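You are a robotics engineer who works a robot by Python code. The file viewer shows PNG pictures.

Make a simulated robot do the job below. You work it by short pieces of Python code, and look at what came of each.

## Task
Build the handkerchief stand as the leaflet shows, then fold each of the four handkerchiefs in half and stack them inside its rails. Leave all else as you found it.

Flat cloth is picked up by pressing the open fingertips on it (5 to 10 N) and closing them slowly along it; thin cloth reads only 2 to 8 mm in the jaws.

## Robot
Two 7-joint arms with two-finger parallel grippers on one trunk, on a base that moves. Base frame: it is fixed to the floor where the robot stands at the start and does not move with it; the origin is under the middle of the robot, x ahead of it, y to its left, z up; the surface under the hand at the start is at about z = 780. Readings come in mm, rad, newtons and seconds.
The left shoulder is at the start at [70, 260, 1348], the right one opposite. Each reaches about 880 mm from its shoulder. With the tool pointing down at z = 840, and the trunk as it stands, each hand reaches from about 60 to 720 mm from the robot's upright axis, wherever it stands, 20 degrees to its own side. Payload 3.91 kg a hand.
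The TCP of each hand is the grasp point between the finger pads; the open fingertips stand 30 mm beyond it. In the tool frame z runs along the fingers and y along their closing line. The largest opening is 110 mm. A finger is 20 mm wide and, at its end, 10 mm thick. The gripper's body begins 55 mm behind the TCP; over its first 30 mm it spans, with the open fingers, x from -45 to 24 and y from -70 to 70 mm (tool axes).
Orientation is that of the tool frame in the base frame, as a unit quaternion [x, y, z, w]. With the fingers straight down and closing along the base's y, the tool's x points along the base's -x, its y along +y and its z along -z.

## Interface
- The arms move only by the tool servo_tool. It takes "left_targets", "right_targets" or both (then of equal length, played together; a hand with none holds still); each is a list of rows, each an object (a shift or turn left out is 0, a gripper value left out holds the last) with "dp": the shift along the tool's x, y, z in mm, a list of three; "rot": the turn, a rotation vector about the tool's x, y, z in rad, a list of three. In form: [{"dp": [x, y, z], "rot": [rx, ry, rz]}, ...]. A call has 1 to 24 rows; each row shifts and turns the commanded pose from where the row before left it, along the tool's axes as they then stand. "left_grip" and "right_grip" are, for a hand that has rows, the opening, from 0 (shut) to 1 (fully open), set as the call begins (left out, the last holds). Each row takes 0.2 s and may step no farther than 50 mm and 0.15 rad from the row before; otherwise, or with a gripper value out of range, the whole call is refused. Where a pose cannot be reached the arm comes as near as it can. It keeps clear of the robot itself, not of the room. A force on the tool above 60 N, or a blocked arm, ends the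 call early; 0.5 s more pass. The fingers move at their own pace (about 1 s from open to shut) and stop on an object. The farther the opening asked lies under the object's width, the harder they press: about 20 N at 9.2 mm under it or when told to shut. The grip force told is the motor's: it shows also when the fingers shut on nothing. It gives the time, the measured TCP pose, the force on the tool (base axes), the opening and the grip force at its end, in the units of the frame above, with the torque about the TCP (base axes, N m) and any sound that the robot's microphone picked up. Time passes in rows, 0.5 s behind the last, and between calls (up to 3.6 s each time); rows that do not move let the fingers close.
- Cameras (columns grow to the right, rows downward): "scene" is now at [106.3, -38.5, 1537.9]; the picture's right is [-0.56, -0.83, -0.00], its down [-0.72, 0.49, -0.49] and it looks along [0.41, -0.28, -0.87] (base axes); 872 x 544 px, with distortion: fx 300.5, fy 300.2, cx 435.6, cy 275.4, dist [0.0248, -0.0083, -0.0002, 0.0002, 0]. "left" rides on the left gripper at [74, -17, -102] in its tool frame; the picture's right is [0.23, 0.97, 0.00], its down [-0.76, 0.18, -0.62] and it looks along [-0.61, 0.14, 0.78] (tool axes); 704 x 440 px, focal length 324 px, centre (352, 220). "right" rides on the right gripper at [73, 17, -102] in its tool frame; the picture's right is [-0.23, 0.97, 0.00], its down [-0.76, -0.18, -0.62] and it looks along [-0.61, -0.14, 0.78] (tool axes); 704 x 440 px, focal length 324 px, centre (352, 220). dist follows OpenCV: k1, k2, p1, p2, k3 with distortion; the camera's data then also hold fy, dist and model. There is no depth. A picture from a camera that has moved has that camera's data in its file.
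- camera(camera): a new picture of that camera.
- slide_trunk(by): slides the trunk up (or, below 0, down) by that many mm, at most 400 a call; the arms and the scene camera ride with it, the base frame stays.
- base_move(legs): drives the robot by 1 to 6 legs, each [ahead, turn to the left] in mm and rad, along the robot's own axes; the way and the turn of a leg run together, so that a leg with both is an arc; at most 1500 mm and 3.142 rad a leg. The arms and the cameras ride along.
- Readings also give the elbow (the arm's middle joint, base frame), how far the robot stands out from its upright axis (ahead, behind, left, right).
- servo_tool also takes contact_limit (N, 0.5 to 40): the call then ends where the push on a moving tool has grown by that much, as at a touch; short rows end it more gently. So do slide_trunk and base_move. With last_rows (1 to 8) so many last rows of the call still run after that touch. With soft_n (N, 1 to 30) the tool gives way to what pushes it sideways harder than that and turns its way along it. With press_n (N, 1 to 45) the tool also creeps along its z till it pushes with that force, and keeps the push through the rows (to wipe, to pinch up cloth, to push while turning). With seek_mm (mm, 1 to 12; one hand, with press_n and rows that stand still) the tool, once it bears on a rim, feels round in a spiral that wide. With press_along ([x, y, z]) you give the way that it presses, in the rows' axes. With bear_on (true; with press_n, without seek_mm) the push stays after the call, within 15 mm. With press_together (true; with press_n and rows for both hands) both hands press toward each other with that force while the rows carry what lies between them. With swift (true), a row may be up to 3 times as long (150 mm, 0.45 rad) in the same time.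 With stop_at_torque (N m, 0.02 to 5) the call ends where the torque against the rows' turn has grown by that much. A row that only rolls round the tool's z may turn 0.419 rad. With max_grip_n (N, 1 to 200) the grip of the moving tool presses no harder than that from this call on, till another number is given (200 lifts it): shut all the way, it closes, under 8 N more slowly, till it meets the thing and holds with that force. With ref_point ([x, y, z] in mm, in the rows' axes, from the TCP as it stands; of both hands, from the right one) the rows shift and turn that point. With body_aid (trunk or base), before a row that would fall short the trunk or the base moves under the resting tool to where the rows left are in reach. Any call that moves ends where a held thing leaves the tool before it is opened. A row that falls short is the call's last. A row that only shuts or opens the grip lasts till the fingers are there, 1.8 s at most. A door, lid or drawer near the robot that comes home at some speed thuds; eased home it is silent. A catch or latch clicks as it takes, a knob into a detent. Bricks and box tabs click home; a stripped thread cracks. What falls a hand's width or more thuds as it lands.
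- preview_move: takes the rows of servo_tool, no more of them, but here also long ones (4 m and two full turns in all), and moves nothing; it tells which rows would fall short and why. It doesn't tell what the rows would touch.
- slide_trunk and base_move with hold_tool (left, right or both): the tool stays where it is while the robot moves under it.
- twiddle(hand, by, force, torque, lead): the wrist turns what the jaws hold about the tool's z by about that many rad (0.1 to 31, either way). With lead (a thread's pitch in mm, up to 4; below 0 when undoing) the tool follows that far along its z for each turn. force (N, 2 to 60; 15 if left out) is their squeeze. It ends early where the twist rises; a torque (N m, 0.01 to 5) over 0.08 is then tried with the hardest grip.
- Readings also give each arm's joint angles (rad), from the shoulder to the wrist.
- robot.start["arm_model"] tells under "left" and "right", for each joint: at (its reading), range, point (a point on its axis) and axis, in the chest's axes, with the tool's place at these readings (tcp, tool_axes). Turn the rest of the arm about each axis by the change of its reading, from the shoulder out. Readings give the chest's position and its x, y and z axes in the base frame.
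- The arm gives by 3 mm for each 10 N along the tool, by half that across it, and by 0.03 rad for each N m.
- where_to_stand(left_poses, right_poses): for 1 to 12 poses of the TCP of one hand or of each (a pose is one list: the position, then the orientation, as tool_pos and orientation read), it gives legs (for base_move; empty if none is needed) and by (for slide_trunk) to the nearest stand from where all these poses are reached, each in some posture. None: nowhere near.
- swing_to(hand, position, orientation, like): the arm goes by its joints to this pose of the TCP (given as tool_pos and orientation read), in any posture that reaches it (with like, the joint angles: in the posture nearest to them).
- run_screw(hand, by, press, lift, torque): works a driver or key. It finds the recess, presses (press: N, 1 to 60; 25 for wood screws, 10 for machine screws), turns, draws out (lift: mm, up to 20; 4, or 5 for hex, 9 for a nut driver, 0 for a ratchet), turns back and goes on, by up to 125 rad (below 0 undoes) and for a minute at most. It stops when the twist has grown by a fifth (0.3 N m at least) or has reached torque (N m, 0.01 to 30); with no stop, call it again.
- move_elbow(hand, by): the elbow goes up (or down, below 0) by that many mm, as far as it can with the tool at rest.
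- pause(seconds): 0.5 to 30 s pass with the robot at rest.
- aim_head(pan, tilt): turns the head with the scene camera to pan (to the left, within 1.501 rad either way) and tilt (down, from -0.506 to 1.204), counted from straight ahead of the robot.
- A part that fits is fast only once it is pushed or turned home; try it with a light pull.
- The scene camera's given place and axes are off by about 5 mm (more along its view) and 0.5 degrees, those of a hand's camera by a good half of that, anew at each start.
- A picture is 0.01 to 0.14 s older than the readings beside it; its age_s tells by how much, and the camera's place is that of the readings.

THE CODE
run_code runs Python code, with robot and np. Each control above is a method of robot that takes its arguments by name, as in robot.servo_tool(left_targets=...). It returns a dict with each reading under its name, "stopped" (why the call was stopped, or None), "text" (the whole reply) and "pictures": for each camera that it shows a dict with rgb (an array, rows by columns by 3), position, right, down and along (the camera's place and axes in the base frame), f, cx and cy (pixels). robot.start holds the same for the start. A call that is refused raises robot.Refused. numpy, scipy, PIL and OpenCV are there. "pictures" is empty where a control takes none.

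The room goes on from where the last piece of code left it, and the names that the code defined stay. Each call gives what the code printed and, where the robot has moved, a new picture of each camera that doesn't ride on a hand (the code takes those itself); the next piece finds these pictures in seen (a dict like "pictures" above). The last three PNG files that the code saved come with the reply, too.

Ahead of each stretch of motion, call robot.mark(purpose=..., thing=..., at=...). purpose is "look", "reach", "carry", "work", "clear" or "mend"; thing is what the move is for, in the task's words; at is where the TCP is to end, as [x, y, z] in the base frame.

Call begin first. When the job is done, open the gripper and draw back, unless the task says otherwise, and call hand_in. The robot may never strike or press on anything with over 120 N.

Request:
begin()

```text
The code runs in /workdir/runs/start0.
time_s: 0.0
left_tool_pos: [503.4, -75.0, 1089.7]
left_orientation: [-0.001, 1.0, 0.0, 0.0]
left_ft_force: [0.0, 0.0, 0.0]
left_wrist_torque: [0.0, 0.0, 0.0]
left_width: 110.0
left_grip_force: 0.1
left_joint angles: [2.009, -0.328, -2.288, 1.421, -0.756, 0.524, -2.894]
left_elbow: [396.0, 116.0, 1478.0]
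right_tool_pos: [393.2, -496.2, 1169.9]
right_orientation: [0.0, 1.0, -0.001, -0.001]
right_ft_force: [0.0, 0.0, 0.0]
right_wrist_torque: [0.0, 0.0, 0.0]
right_width: 110.0
right_grip_force: 0.1
right_joint angles: [-0.401, 2.429, -0.145, 2.093, -0.62, 0.379, 2.41]
right_elbow: [209.0, -511.0, 1597.0]
trunk travel left (down, up): [-858.0, 82.0]
robot x, y, heading: [-1.8, -1.5, 0.001]
stands out: [550.0, 280.0, 330.0, 590.0]
chest position: [0.3, -0.4, 1347.6]
chest axes: [[1.0, 0.0, -0.0002], [0.0, 1.0, 0.0003], [0.0002, -0.0003, 1.0]]
head pan, tilt: [-0.597, 1.056]
at 0 s; pictures: scene
```

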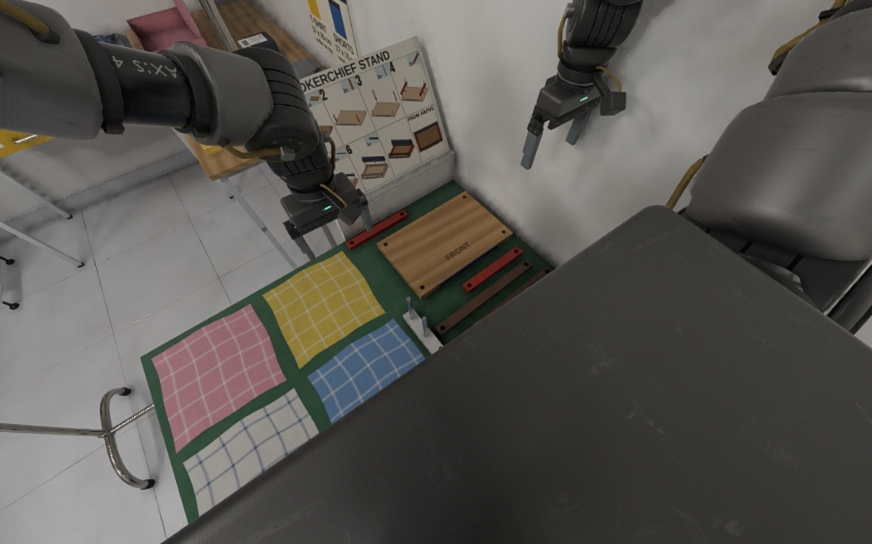

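```python
from PIL import Image
import cv2
print(robot.start.keys())
print(robot.start['text'])
print(robot.start['arm_model'])
def save(p,name,scale=1,crop=None):
    im=Image.fromarray(np.asarray(p['rgb']).astype(np.uint8))
    if crop: im=im.crop(crop)
    if scale!=1: im=im.resize((int(im.width*scale),int(im.height*scale)),Image.LANCZOS)
    im.save(name)
P={}
for c in ['scene','left','right']:
    r=robot.camera(camera=c)
    P[c]=r['pictures'][c]
    print({k:v for k,v in P[c].items() if k!='rgb'})
save(P['scene'],'s.png',3,(280,20,580,380))
save(P['left'],'l.png',2)
save(P['right'],'r.png',2)
```

```text
dict_keys(['stopped', 'text', 'time_s', 'left_tool_pos', 'left_orientation', 'left_ft_force', 'left_wrist_torque', 'left_width', 'left_grip_force', 'left_joint angles', 'left_elbow', 'right_tool_pos', 'right_orientation', 'right_ft_force', 'right_wrist_torque', 'right_width', 'right_grip_force', 'right_joint angles', 'right_elbow', 'trunk travel left (down, up)', 'robot x, y, heading', 'stands out', 'chest position', 'chest axes', 'head pan, tilt', 'pictures', 'arm_model'])
time_s: 0.0
left_tool_pos: [503.4, -75.0, 1089.7]
left_orientation: [-0.001, 1.0, 0.0, 0.0]
left_ft_force: [0.0, 0.0, 0.0]
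left_wrist_torque: [0.0, 0.0, 0.0]
left_width: 110.0
left_grip_force: 0.1
left_joint angles: [2.009, -0.328, -2.288, 1.421, -0.756, 0.524, -2.894]
left_elbow: [396.0, 116.0, 1478.0]
right_tool_pos: [393.2, -496.2, 1169.9]
right_orientation: [0.0, 1.0, -0.001, -0.001]
right_ft_force: [0.0, 0.0, 0.0]
right_wrist_torque: [0.0, 0.0, 0.0]
right_width: 110.0
right_grip_force: 0.1
right_joint angles: [-0.401, 2.429, -0.145, 2.093, -0.62, 0.379, 2.41]
right_elbow: [209.0, -511.0, 1597.0]
trunk travel left (down, up): [-858.0, 82.0]
robot x, y, heading: [-1.8, -1.5, 0.001]
stands out: [550.0, 280.0, 330.0, 590.0]
chest position: [0.3, -0.4, 1347.6]
chest axes: [[1.0, 0.0, -0.0002], [0.0, 1.0, 0.0003], [0.0002, -0.0003, 1.0]]
head pan, tilt: [-0.597, 1.056]
{'left': {'at': [2.00818, -0.3276, -2.2876, 1.4214, -0.75555, 0.52342, -2.89323], 'range': [[-1.15192, 2.96706], [-0.40143, 2.56563], [-2.56563, 2.56563], [0.03491, 2.51327], [-1.46608, 1.46608], [-2.00713, 2.00713], [-3.00197, 3.00197]], 'point': [[69.8, 188.2, 0.0], [69.8, 260.5, 0.0], [167.1, 224.0, 45.6], [396.1, 116.6, 130.2], [465.2, -64.9, -0.5], [502.8, -74.4, -67.6], [502.9, -74.4, -122.6]], 'axis': [[0.0, -1.0, 0.0003], [-0.4237, 0.0002, 0.9058], [-0.8576, 0.3217, -0.4013], [0.511, 0.6219, -0.5934], [-0.8393, 0.2119, -0.5007], [0.2447, 0.9696, 0.0001], [-0.001, 0.0001, 1.0]], 'slides': [False, False, False, False, False, False, False], 'tcp': [503.0, -74.4, -257.6], 'tool_axes': [[-1.0, -0.0011, -0.001], [-0.0011, 1.0, -0.0001], [0.001, -0.0001, -1.0]]}, 'right': {'at': [-0.40212, 2.42985, -0.14486, 2.09195, -0.61994, 0.37821, 2.4096], 'range': [[-1.15192, 2.96706], [-0.40143, 2.56563], [-2.56563, 2.56563], [0.03491, 2.51327], [-1.46608, 1.46608], [-2.00713, 2.00713], [-3.00197, 3.00197]], 'point': [[69.8, -187.4, 0.1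], [69.8, -259.8, 0.2], [103.4, -333.9, 79.3], [208.9, -510.2, 249.2], [372.0, -476.1, 84.8], [393.2, -495.3, 12.7], [393.0, -495.4, -42.3]], 'axis': [[0.0, -1.0, 0.0003], [-0.9203, 0.0001, 0.3912], [0.2962, -0.6529, 0.6971], [0.3856, 0.7495, 0.5381], [0.692, -0.6207, 0.3686], [0.6685, 0.7437, -0.0025], [-0.0021, -0.0014, -1.0]], 'slides': [False, False, False, False, False, False, False], 'tcp': [392.8, -495.6, -177.3], 'tool_axes': [[-1.0, 0.0001, 0.0021], [0.0001, 1.0, -0.0014], [-0.0021, -0.0014, -1.0]]}}
{'position': array([ 106.3,  -38.5, 1537.9]), 'right': array([-5.624e-01, -8.269e-01, -1.000e-04]), 'down': array([-0.7199,  0.4897, -0.4918]), 'along': array([ 0.4067, -0.2765, -0.8707]), 'f': 300.5, 'cx': 435.6, 'cy': 275.4, 'fy': 300.2, 'dist': array([ 0.0248, -0.0083, -0.0002,  0.0002,  0.    ]), 'model': 'radial', 'age_s': 0.022}
{'position': array([ 429.3,  -93.3, 1191.8]), 'right': array([-2.281e-01,  9.737e-01, -8.000e-04]), 'down': array([0.7609, 0.1787, 0.6238]), 'along': array([ 0.6074,  0.1416, -0.7816]), 'f': 323.5, 'cx': 352.0, 'cy': 220.0, 'age_s': 0.051}
{'position': array([ 319.4, -478.9, 1271.8]), 'right': array([ 0.2274,  0.9738, -0.0025]), 'down': array([ 0.763 , -0.1765,  0.6219]), 'along': array([ 0.6051, -0.1434, -0.7831]), 'f': 323.5, 'cx': 352.0, 'cy': 220.0, 'age_s': 0.034}
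at 0 s; pictures: s.png, l.png, r.png
```

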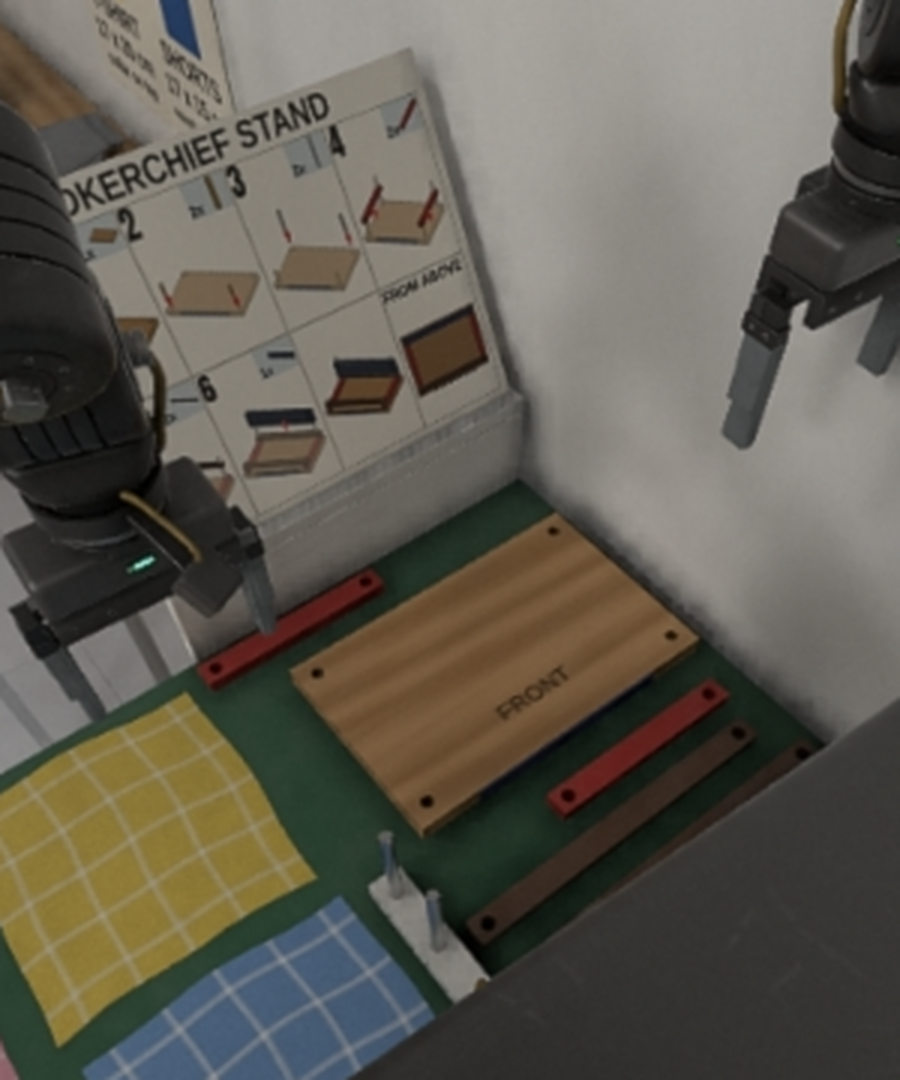

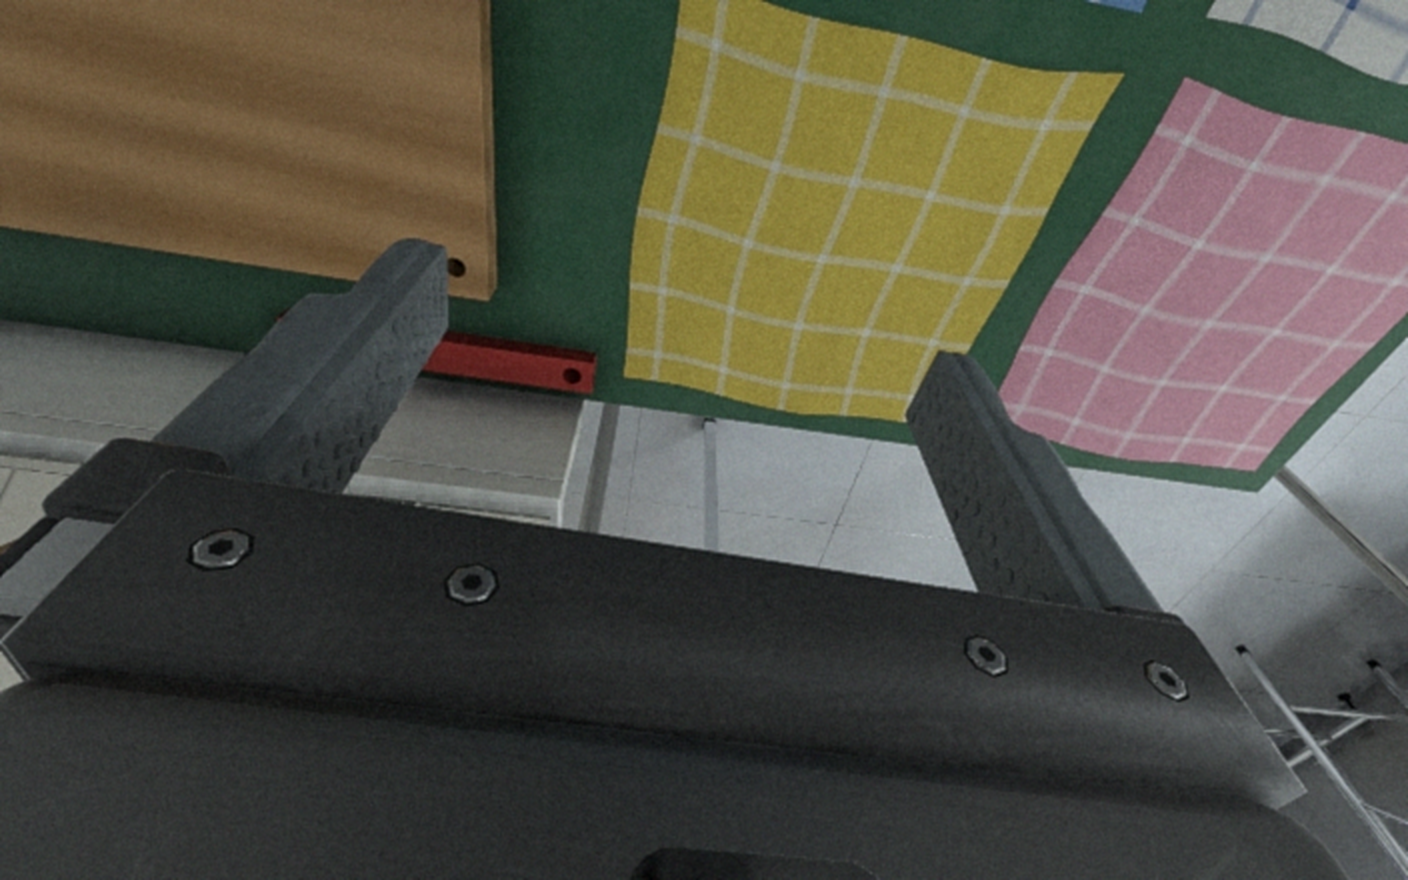

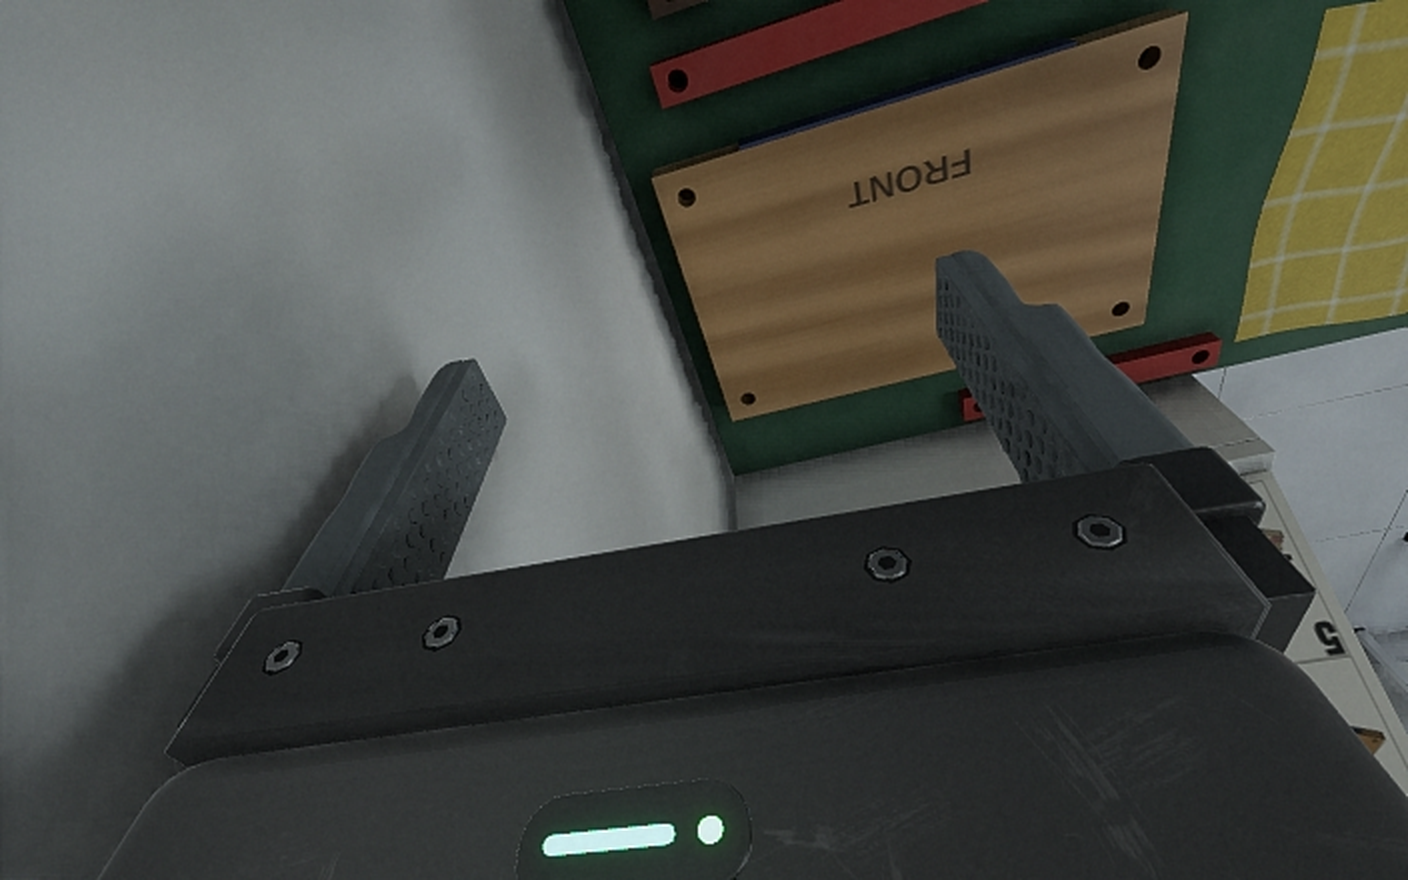

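```python
from scipy.spatial.transform import Rotation as Rot
def Kd(p):
    K=np.array([[p['f'],0,p['cx']],[0,p.get('fy',p['f']),p['cy']],[0,0,1.]])
    return K,np.array(p.get('dist',np.zeros(5)),float)
def Rc(p):
    R=np.array([p['right'],p['down'],p['along']],float)
    u,s,vt=np.linalg.svd(R); return u@vt
def ray(p,u,v):
    K,d=Kd(p)
    x=cv2.undistortPoints(np.array([[[u,v]]],float),K,d)[0,0]
    r=Rc(p).T@np.array([x[0],x[1],1]); return r/np.linalg.norm(r)
def hit(p,u,v,z):
    r=ray(p,u,v); o=np.array(p['position'],float); return o+r*(z-o[2])/r[2]
def proj(p,X):
    X=np.asarray(X,float).reshape(-1,3)
    c=(X-np.array(p['position']))@Rc(p).T
    K,d=Kd(p)
    x=c[:,0]/c[:,2]; y=c[:,1]/c[:,2]
    r2=x*x+y*y
    k=1+d[0]*r2+d[1]*r2**2+d[4]*r2**3
    xd=x*k+2*d[2]*x*y+d[3]*(r2+2*x*x); yd=y*k+d[2]*(r2+2*y*y)+2*d[3]*x*y
    uv=np.stack([K[0,0]*xd+K[0,2],K[1,1]*yd+K[1,2]],1)
    uv[(c[:,2]<=1)|(r2>3.5)]=-1000
    return uv
def tri(obs):
    A=np.zeros((3,3));b=np.zeros(3)
    for p,u,v in obs:
        r=ray(p,u,v);M=np.eye(3)-np.outer(r,r);A+=M;b+=M@np.array(p['position'])
    X=np.linalg.solve(A,b)
    return X,[np.round(proj(p,X)[0]-[u,v],1) for p,u,v in obs]
def top(p,z,xr,yr,s=1.0,name=None,grid=50):
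    # picture: up = +x, left = +y
    xs=np.arange(xr[1],xr[0],-1/s); ys=np.arange(yr[1],yr[0],-1/s)
    Y,X=np.meshgrid(ys,xs)
    uv=proj(p,np.stack([X.ravel(),Y.ravel(),np.full(X.size,z)],1)).astype(np.float32)
    im=cv2.remap(np.asarray(p['rgb']).astype(np.uint8),uv[:,0].reshape(X.shape),uv[:,1].reshape(X.shape),cv2.INTER_CUBIC)
    raw=im.copy()
    if grid:
        ov=im.copy()
        for x in np.arange(np.ceil(xr[0]/grid)*grid,xr[1],grid):
            r=int(round((xr[1]-x)*s)); cv2.line(ov,(0,r),(im.shape[1],r),(255,255,255),1)
        for y in np.arange(np.ceil(yr[0]/grid)*grid,yr[1],grid):
            c=int(round((yr[1]-y)*s)); cv2.line(ov,(c,0),(c,im.shape[0]),(255,255,255),1)
        im=cv2.addWeighted(ov,0.25,im,0.75,0)
        for x in np.arange(np.ceil(xr[0]/grid)*grid,xr[1],grid):
            r=int(round((xr[1]-x)*s)); cv2.putText(im,str(int(x)),(2,r-2),0,0.4,(0,255,255),1)
        for y in np.arange(np.ceil(yr[0]/grid)*grid,yr[1],grid):
            c=int(round((yr[1]-y)*s)); cv2.putText(im,str(int(y)),(c+2,12),0,0.4,(0,255,255),1)
    if name: Image.fromarray(im).save(name)
    return raw
top(P['scene'],780,(100,800),(-700,450),1.2,'t.png')
top(P['right'],780,(200,800),(-700,0),1.6,'t2.png')
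top(P['left'],780,(200,800),(-500,450),1.4,'t3.png')
```

```text
at 0 s; pictures: t.png, t2.png, t3.png
```

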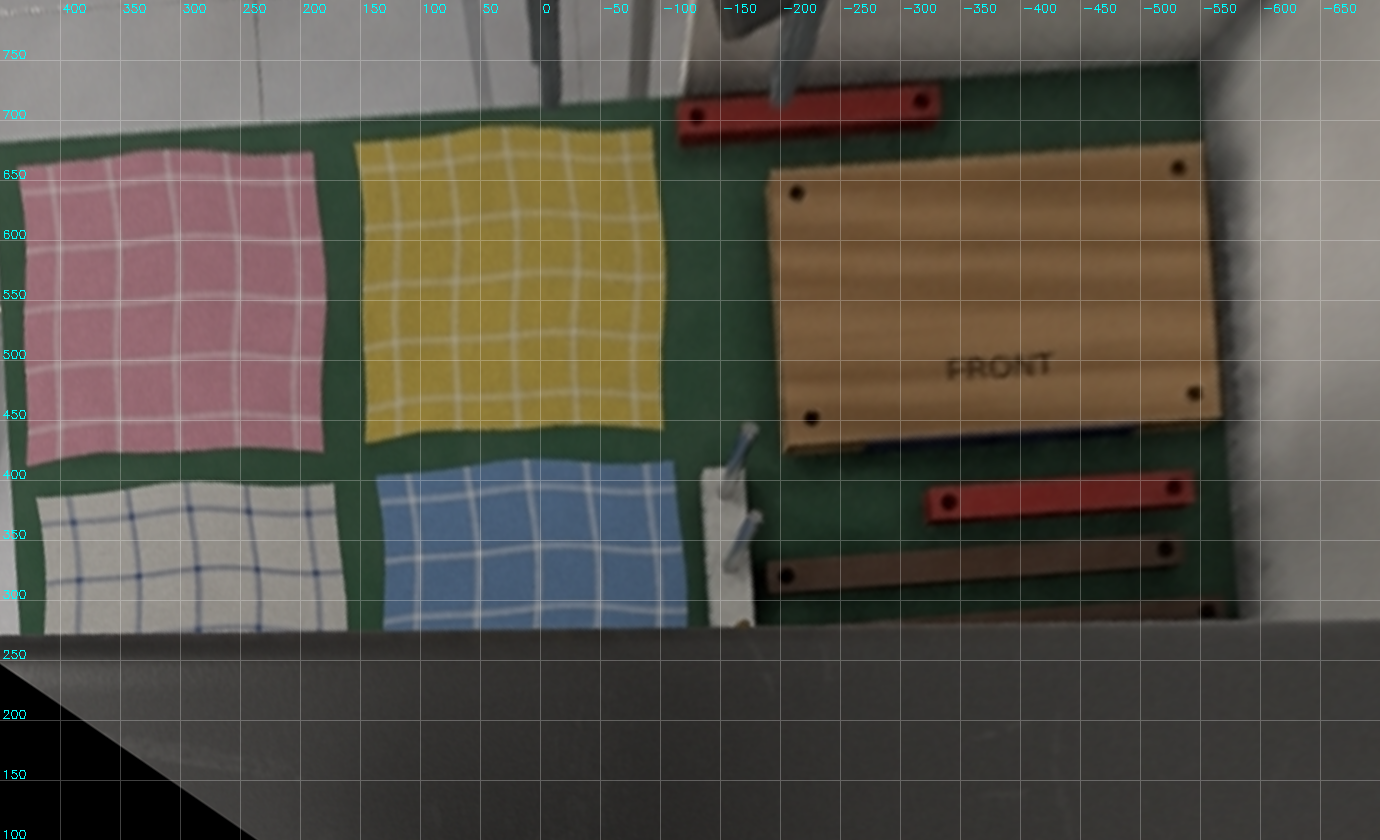

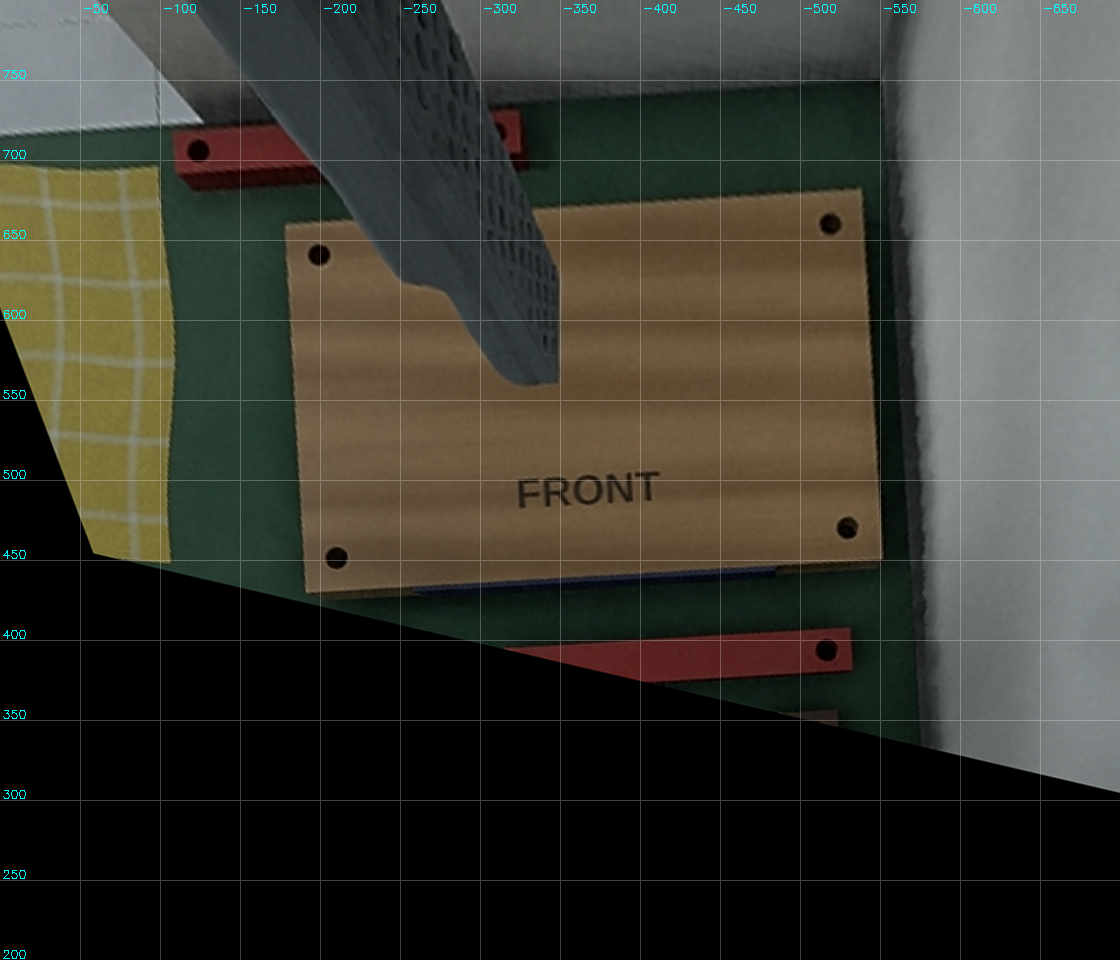

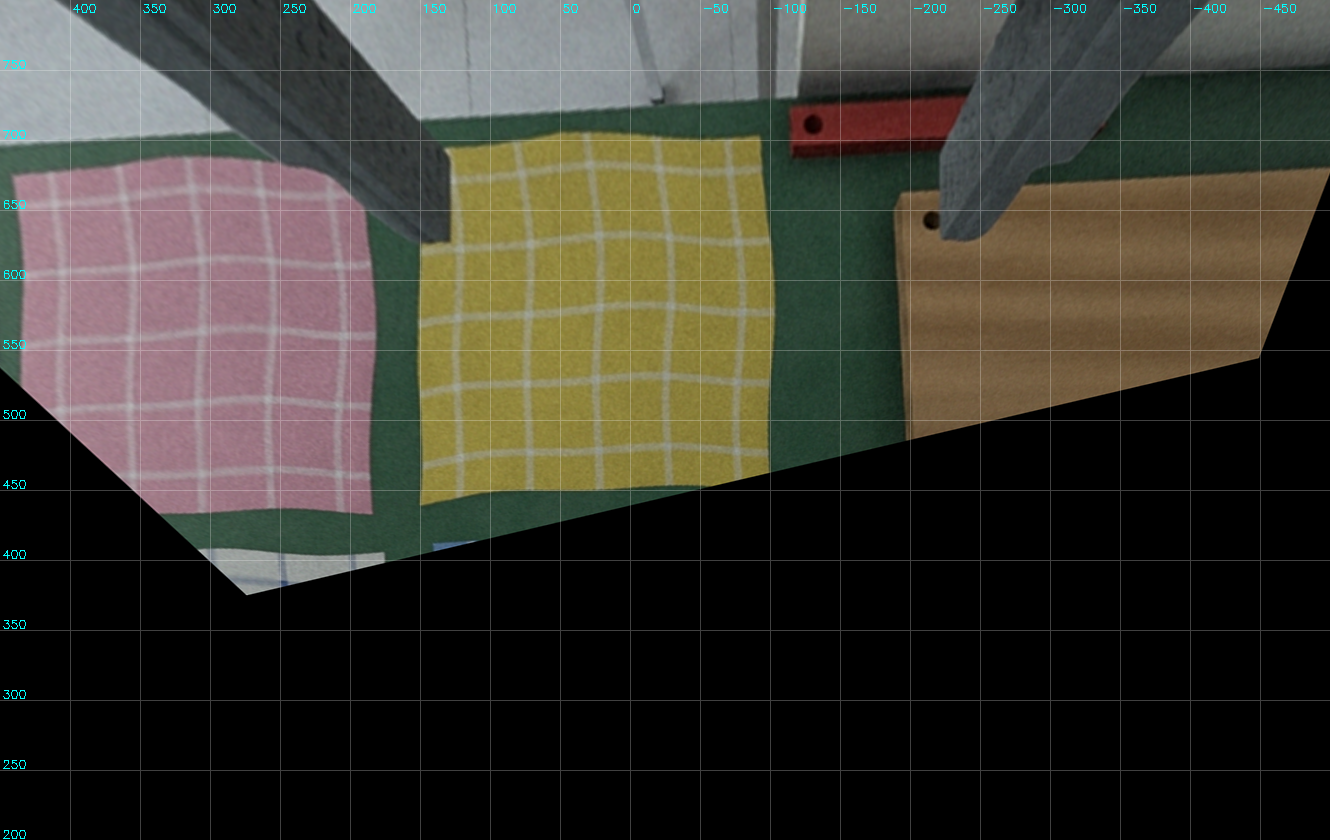

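```python
def plane_view(p,O,ex,ey,w,h,s,name=None):
    U,V=np.meshgrid(np.arange(0,w,1/s),np.arange(0,h,1/s))
    X=np.array(O)[None]+U.ravel()[:,None]*np.array(ex)[None]+V.ravel()[:,None]*np.array(ey)[None]
    uv=proj(p,X).astype(np.float32)
    im=cv2.remap(np.asarray(p['rgb']).astype(np.uint8),uv[:,0].reshape(U.shape),uv[:,1].reshape(U.shape),cv2.INTER_LANCZOS4)
    if name: Image.fromarray(im).save(name)
    return im
th=0.06
plane_view(P['scene'],[725,-60,1250],[np.sin(th),-np.cos(th),0],[0,0,-1],560,420,2.5,'lf.png')
save(P['scene'],'s.png',2)
```

```text
at 0 s; pictures: lf.png, s.png
```

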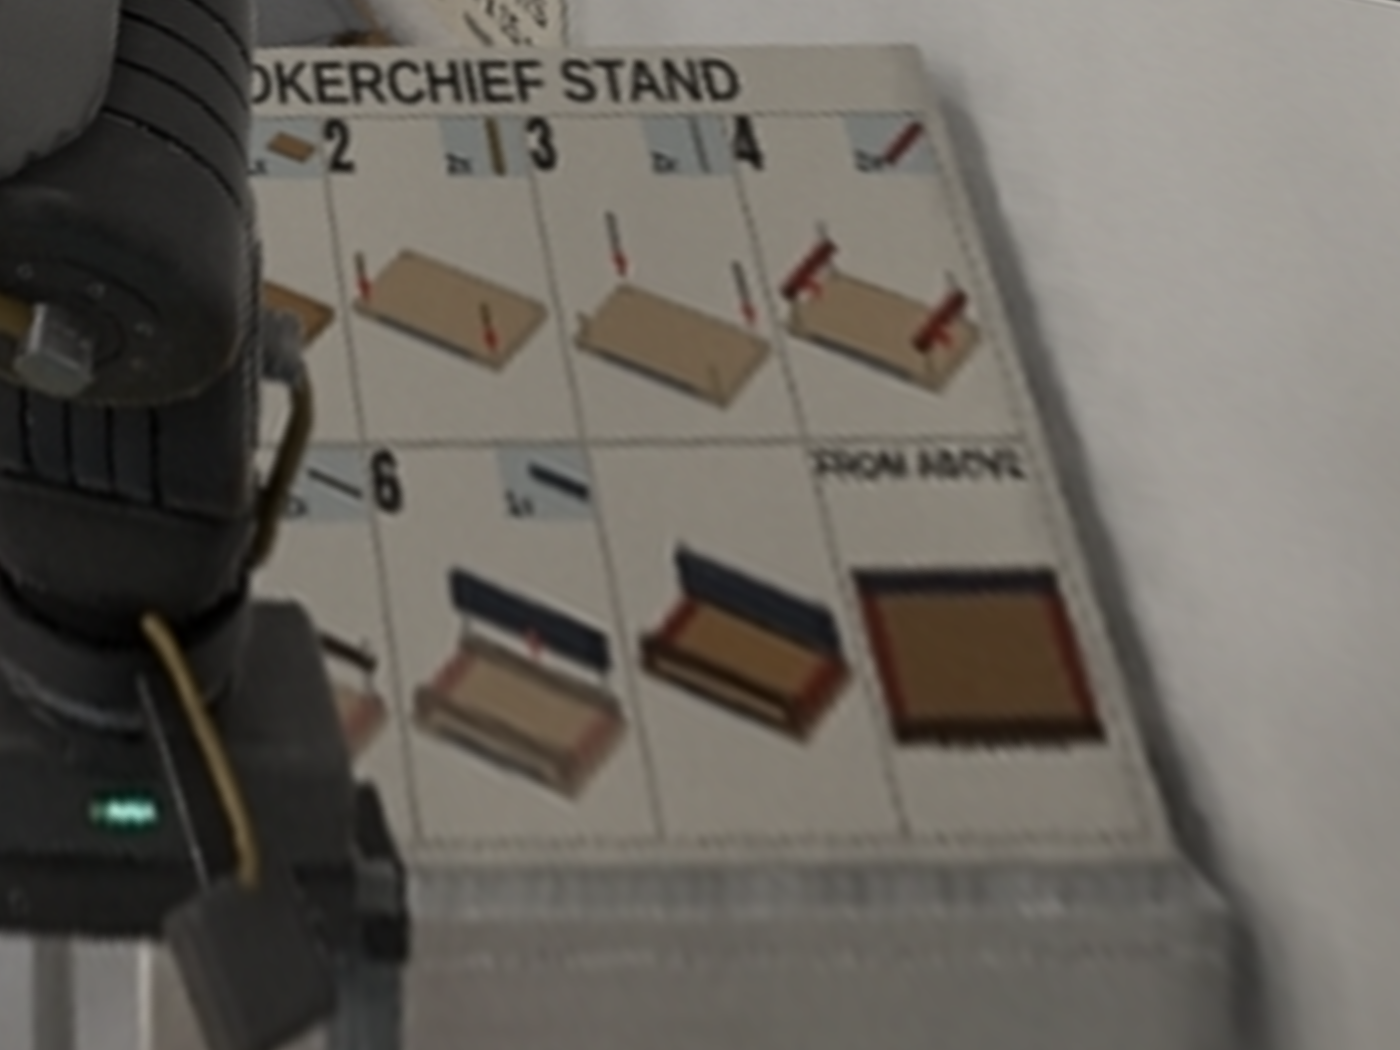

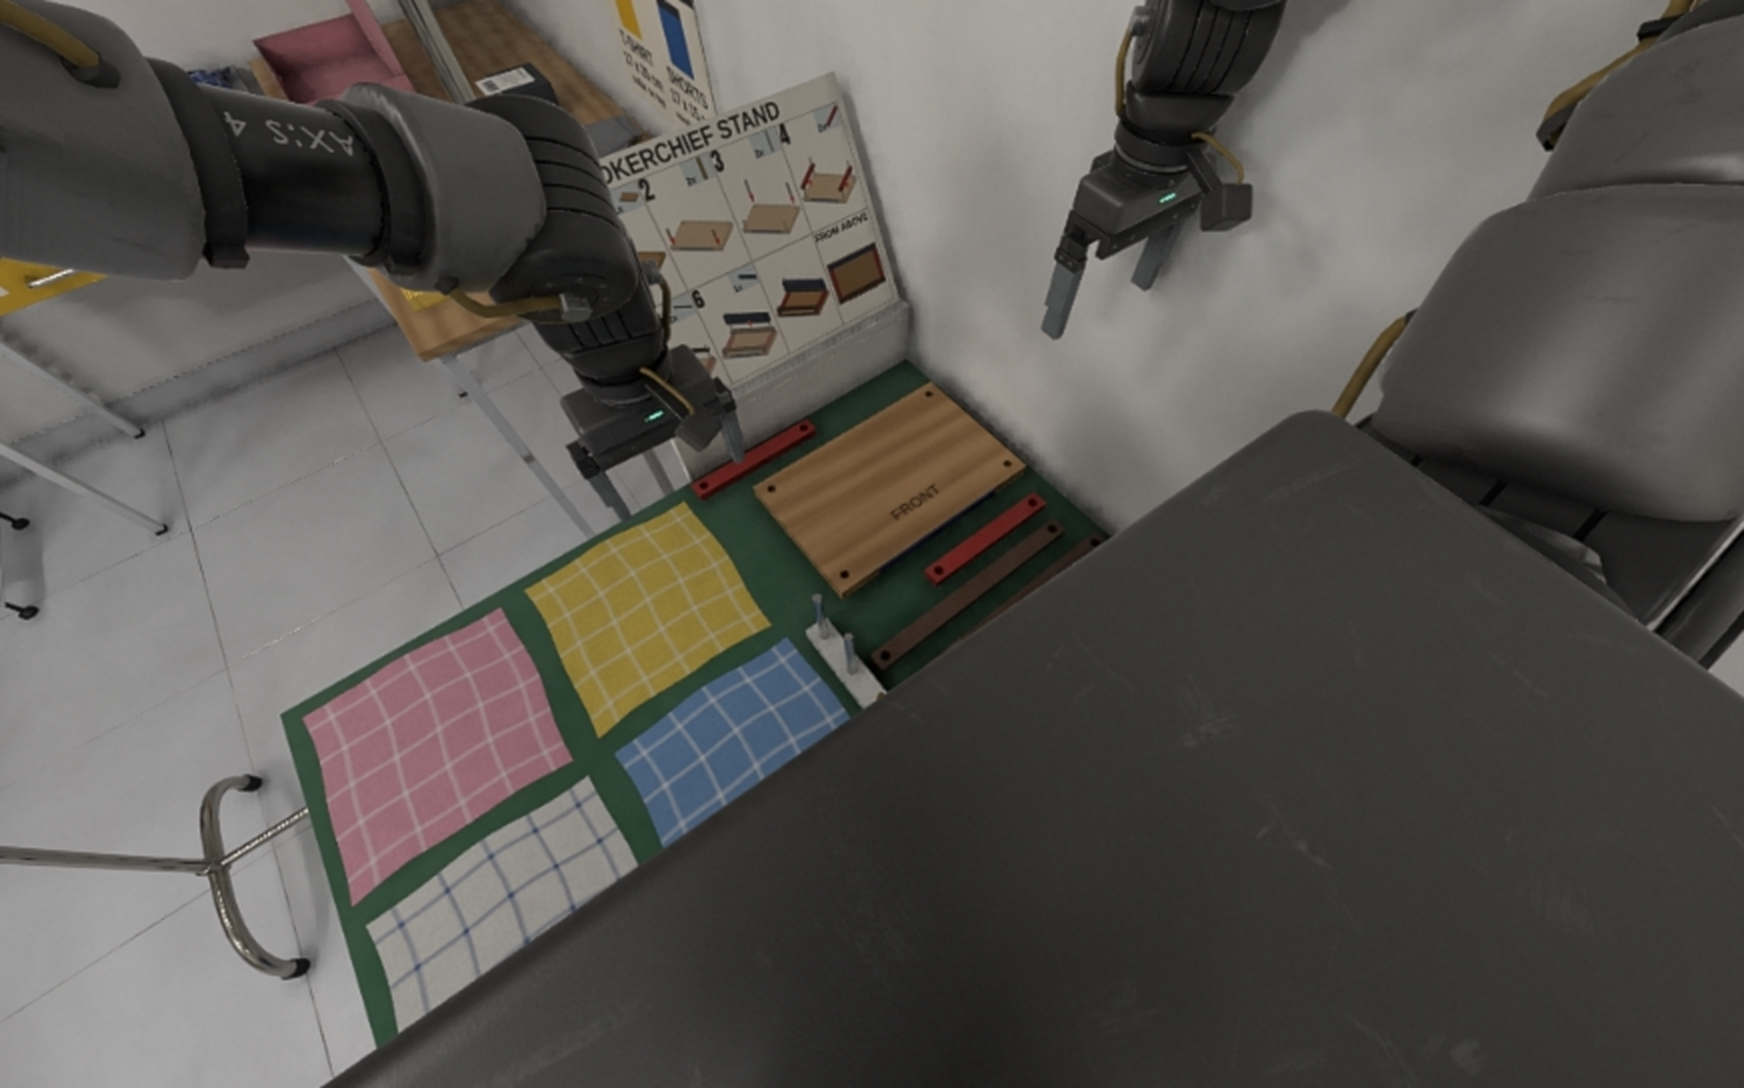

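```python
robot.mark(purpose="look",thing="parts of the handkerchief stand",at=[503,-75,1090])
r=robot.aim_head(pan=-0.15,tilt=1.204)
print(r['text'])
S1=robot.camera(camera='scene')['pictures']['scene']
print({k:v for k,v in S1.items() if k!='rgb'})
top(S1,780,(50,800),(-700,500),1.2,'t.png')
```

```text
time_s: 1.3
left_tool_pos: [503.4, -75.0, 1089.7]
left_orientation: [-0.001, 1.0, 0.0, 0.0]
left_ft_force: [0.1, 0.0, 0.0]
left_wrist_torque: [0.01, 0.01, 0.0]
left_width: 110.0
left_grip_force: 0.1
left_joint angles: [2.009, -0.328, -2.288, 1.421, -0.756, 0.524, -2.894]
left_elbow: [396.0, 116.0, 1478.0]
right_tool_pos: [393.2, -496.2, 1169.8]
right_orientation: [0.0, 1.0, 0.0, -0.001]
right_ft_force: [0.0, 0.0, -0.1]
right_wrist_torque: [0.01, 0.0, 0.0]
right_width: 110.0
right_grip_force: 0.2
right_joint angles: [-0.401, 2.429, -0.145, 2.093, -0.62, 0.379, 2.41]
right_elbow: [209.0, -511.0, 1597.0]
trunk travel left (down, up): [-858.0, 82.0]
robot x, y, heading: [-1.8, -1.5, 0.001]
stands out: [550.0, 280.0, 330.0, 590.0]
chest position: [0.2, -0.4, 1347.6]
chest axes: [[1.0, 0.0, -0.0002], [0.0, 1.0, 0.0003], [0.0002, -0.0003, 1.0]]
head pan, tilt: [-0.148, 1.199]
{'position': array([ 106.9,   -8.9, 1529. ]), 'right': array([-1.483e-01, -9.889e-01, -3.000e-04]), 'down': array([-0.9212,  0.1382, -0.3637]), 'along': array([ 0.3597, -0.0537, -0.9315]), 'f': 300.5, 'cx': 435.6, 'cy': 275.4, 'fy': 300.2, 'dist': array([ 0.0248, -0.0083, -0.0002,  0.0002,  0.    ]), 'model': 'radial', 'age_s': 0.028}
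at 1 s; pictures: scene, t.png
```

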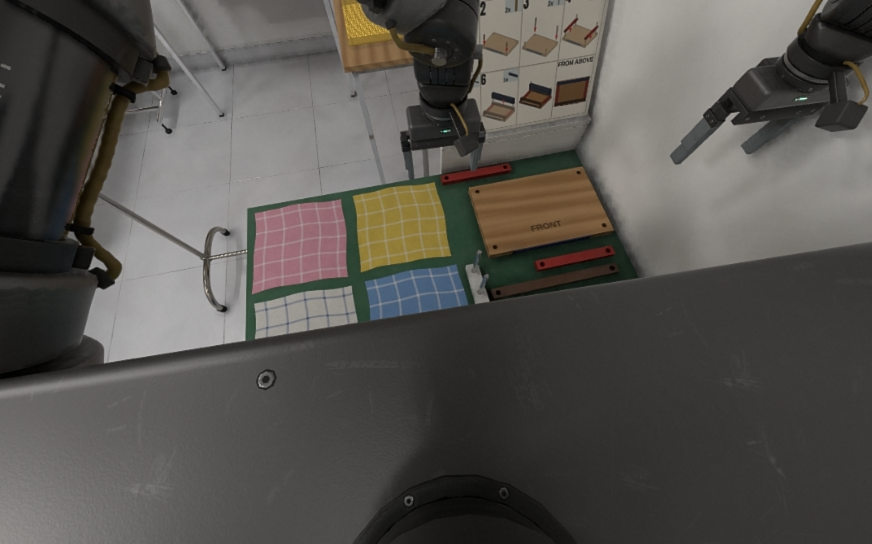

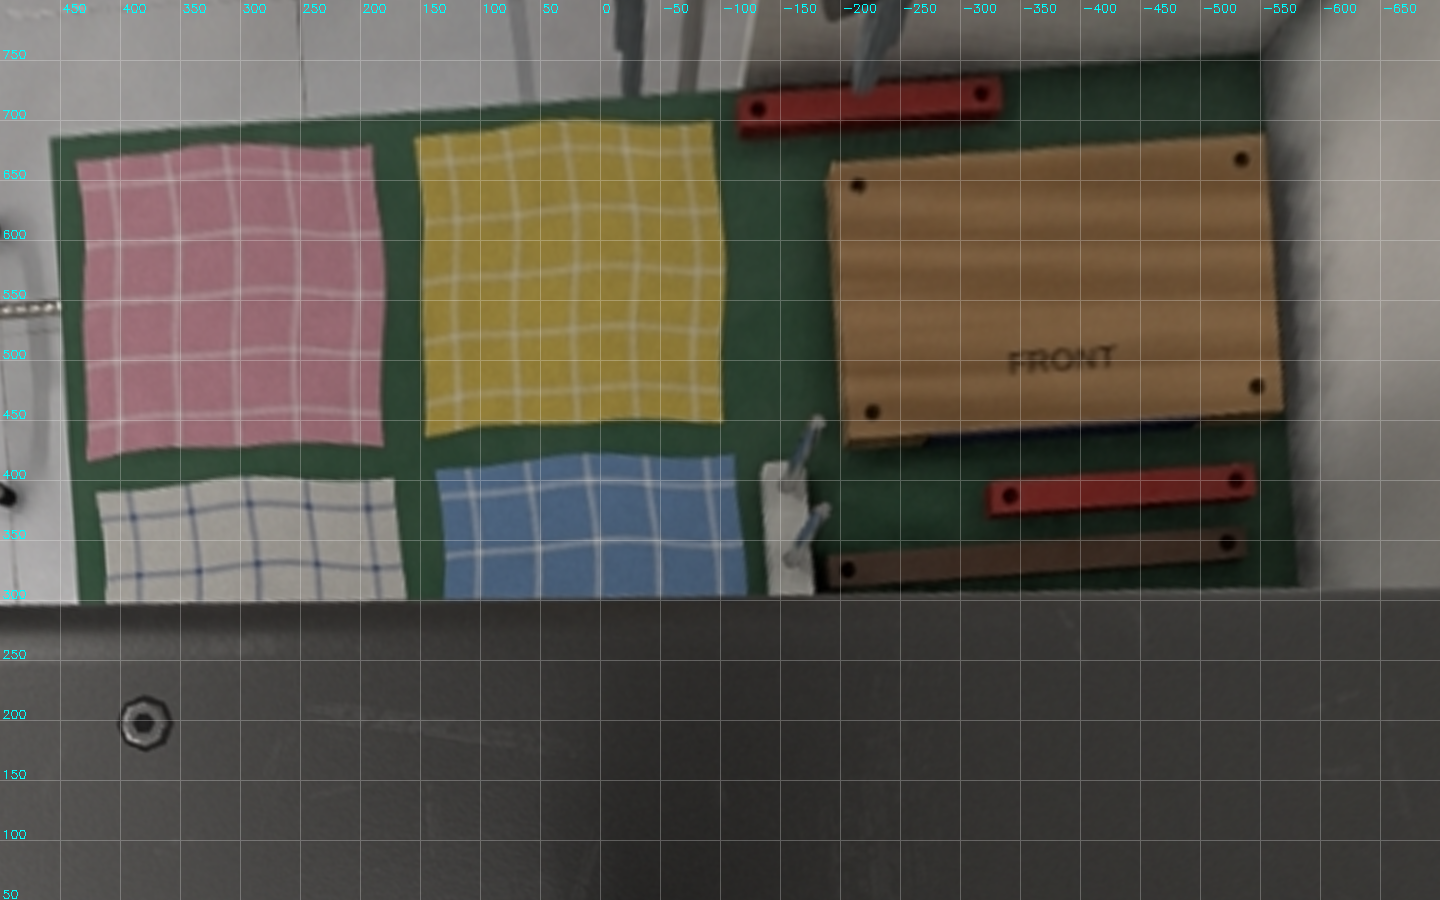

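```python
r=robot.aim_head(pan=-0.15,tilt=0.93)
S2=robot.camera(camera='scene')['pictures']['scene']
print({k:v for k,v in S2.items() if k!='rgb'})
top(S2,780,(50,800),(-700,500),1.2,'t.png')
```

```text
{'position': array([ 125.3,  -11.7, 1547. ]), 'right': array([-1.482e-01, -9.890e-01, -3.000e-04]), 'down': array([-0.7928,  0.1189, -0.5978]), 'along': array([ 0.5912, -0.0884, -0.8016]), 'f': 300.5, 'cx': 435.6, 'cy': 275.4, 'fy': 300.2, 'dist': array([ 0.0248, -0.0083, -0.0002,  0.0002,  0.    ]), 'model': 'radial', 'age_s': 0.047}
at 2 s; pictures: scene, t.png
```

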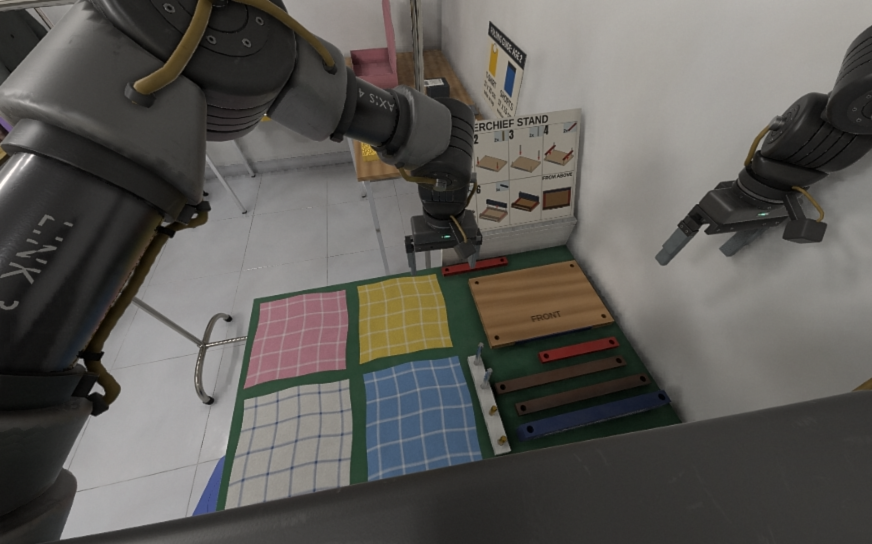

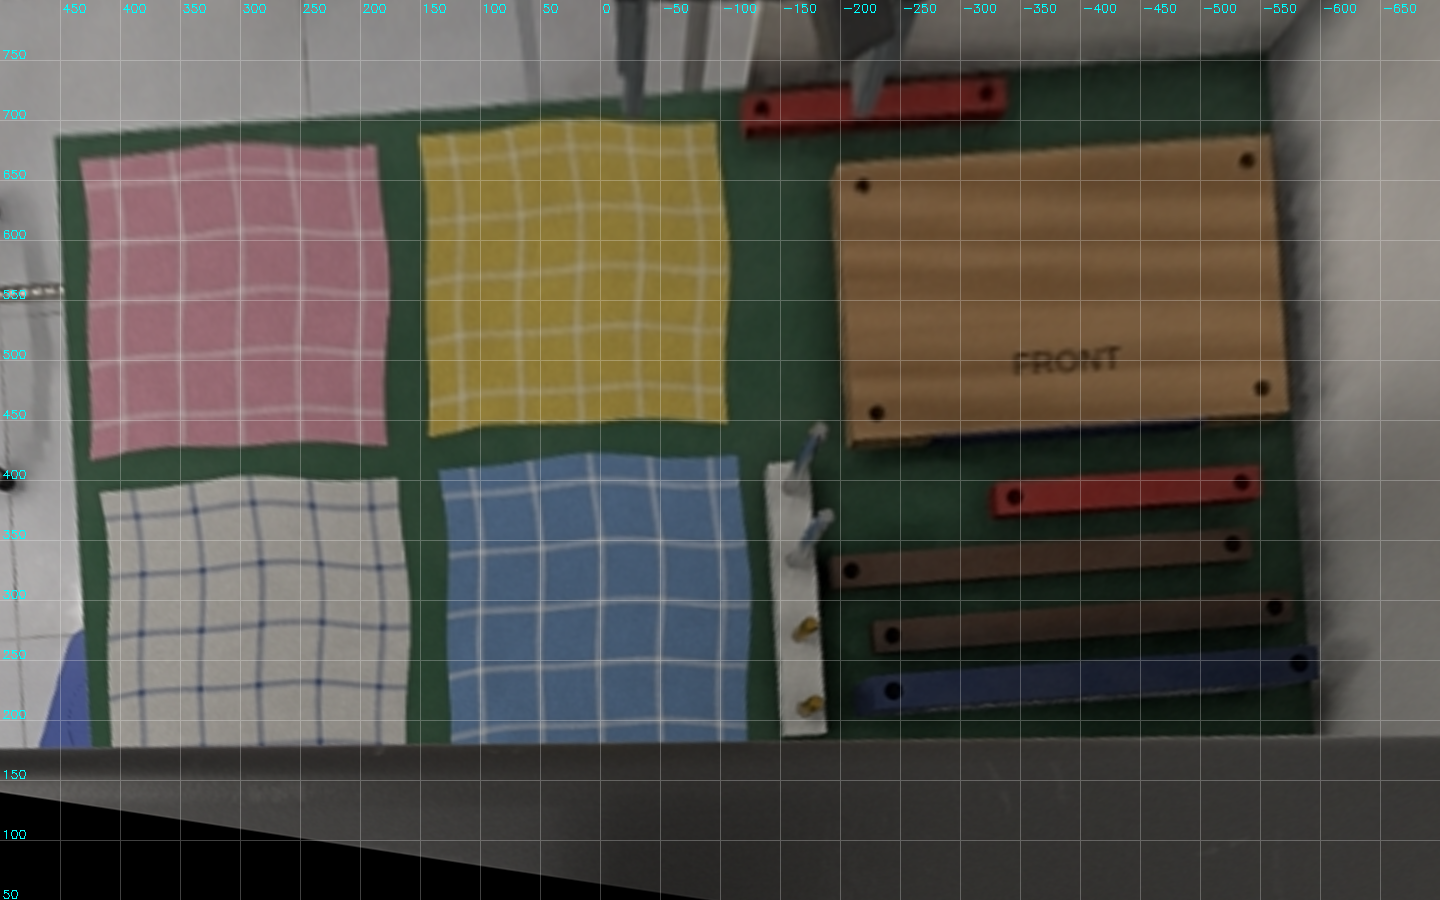

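```python
AM=robot.start['arm_model']
def fk(hand,q,chest=(0.3,-0.4,1347.6),cR=np.eye(3)):
    m=AM[hand]; R=np.eye(3); t=np.zeros(3); pts=[]; axs=[]
    for i in range(7):
        p=R@np.array(m['point'][i])+t; a=R@np.array(m['axis'][i]); a/=np.linalg.norm(a)
        pts.append(p); axs.append(a)
        Ri=Rot.from_rotvec(a*(q[i]-m['at'][i])).as_matrix()
        R=Ri@R; t=Ri@(t-p)+p
    tcp=R@np.array(m['tcp'])+t; T=R@np.array(m['tool_axes']).T
    c=np.array(chest)
    return cR@tcp+c,cR@T,np.array(pts)@cR.T+c,np.array(axs)@cR.T
def ik(hand,pos,R,q0,chest=(0.3,-0.4,1347.6),cR=np.eye(3),n=100):
    q=np.array(q0,float); rg=np.array(AM[hand]['range'])
    for it in range(n):
        p,T,pts,axs=fk(hand,q,chest,cR)
        e=np.r_[(np.array(pos)-p)/300,Rot.from_matrix(R@T.T).as_rotvec()]
        if np.linalg.norm(e)<1e-4: return q,True
        J=np.vstack([np.cross(axs,p-pts).T/300,axs.T])
        dq=J.T@np.linalg.solve(J@J.T+1e-3*np.eye(6),e)
        s=np.abs(dq).max()
        if s>0.3: dq*=0.3/s
        q=np.clip(q+dq,rg[:,0]+0.02,rg[:,1]-0.02)
    return q,False
def Rdown(yaw):  # yaw about base z from the start orientation
    return Rot.from_euler('z',yaw).as_matrix()@np.diag([-1.,1,-1])
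def quat(R): return Rot.from_matrix(R).as_quat().tolist()
for h in ['left','right']:
    p,T,pts,axs=fk(h,robot.start[h+'_joint angles']); print(p,np.round(pts)); print(np.linalg.norm(np.diff(pts,axis=0),axis=1))
print(robot.preview_move(right_targets=[{'dp':[190,330,200],'rot':[0,0,0]}]))
S0=P['scene']
save(S2,'a.png',5,(440,230,700,470))
save(P['left'],'b.png',4,(100,120,400,300))
save(P['right'],'c.png',4,(330,120,680,300))
```

```text
[ 503.53839105  -74.67658648 1090.30513337] [[  70.  188. 1348.]
 [  70.  260. 1348.]
 [ 167.  224. 1393.]
 [ 396.  116. 1478.]
 [ 466.  -65. 1347.]
 [ 503.  -75. 1280.]
 [ 503.  -75. 1225.]]
[ 72.3        113.48524133 266.7075552  234.09303706  77.50109677
  55.00009091]
[ 392.71557281 -495.64149316 1170.31901915] [[  70. -188. 1348.]
 [  70. -260. 1348.]
 [ 104. -334. 1427.]
 [ 209. -511. 1597.]
 [ 372. -477. 1432.]
 [ 393. -496. 1360.]
 [ 393. -496. 1305.]]
[ 72.40006906 113.47501928 266.60448233 234.07644051  77.56603638
  55.00045454]
{'stopped': None, 'text': 'right hand would fall short: row 1 (row 1: joint 2, 4 at its end (1 is at the shoulder); short by 264.0 mm and 0.0 rad; the last pose is in reach with the trunk moved by 50.0 mm; with body_aid the robot looks for a place from which the rows are in reach)', 'right hand would fall short': 'row 1 (row 1: joint 2, 4 at its end (1 is at the shoulder); short by 264.0 mm and 0.0 rad; the last pose is in reach with the trunk moved by 50.0 mm; with body_aid the robot looks for a place from which the rows are in reach)', 'pictures': {}}
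at 2 s; pictures: scene, a.png, b.png, c.png
```

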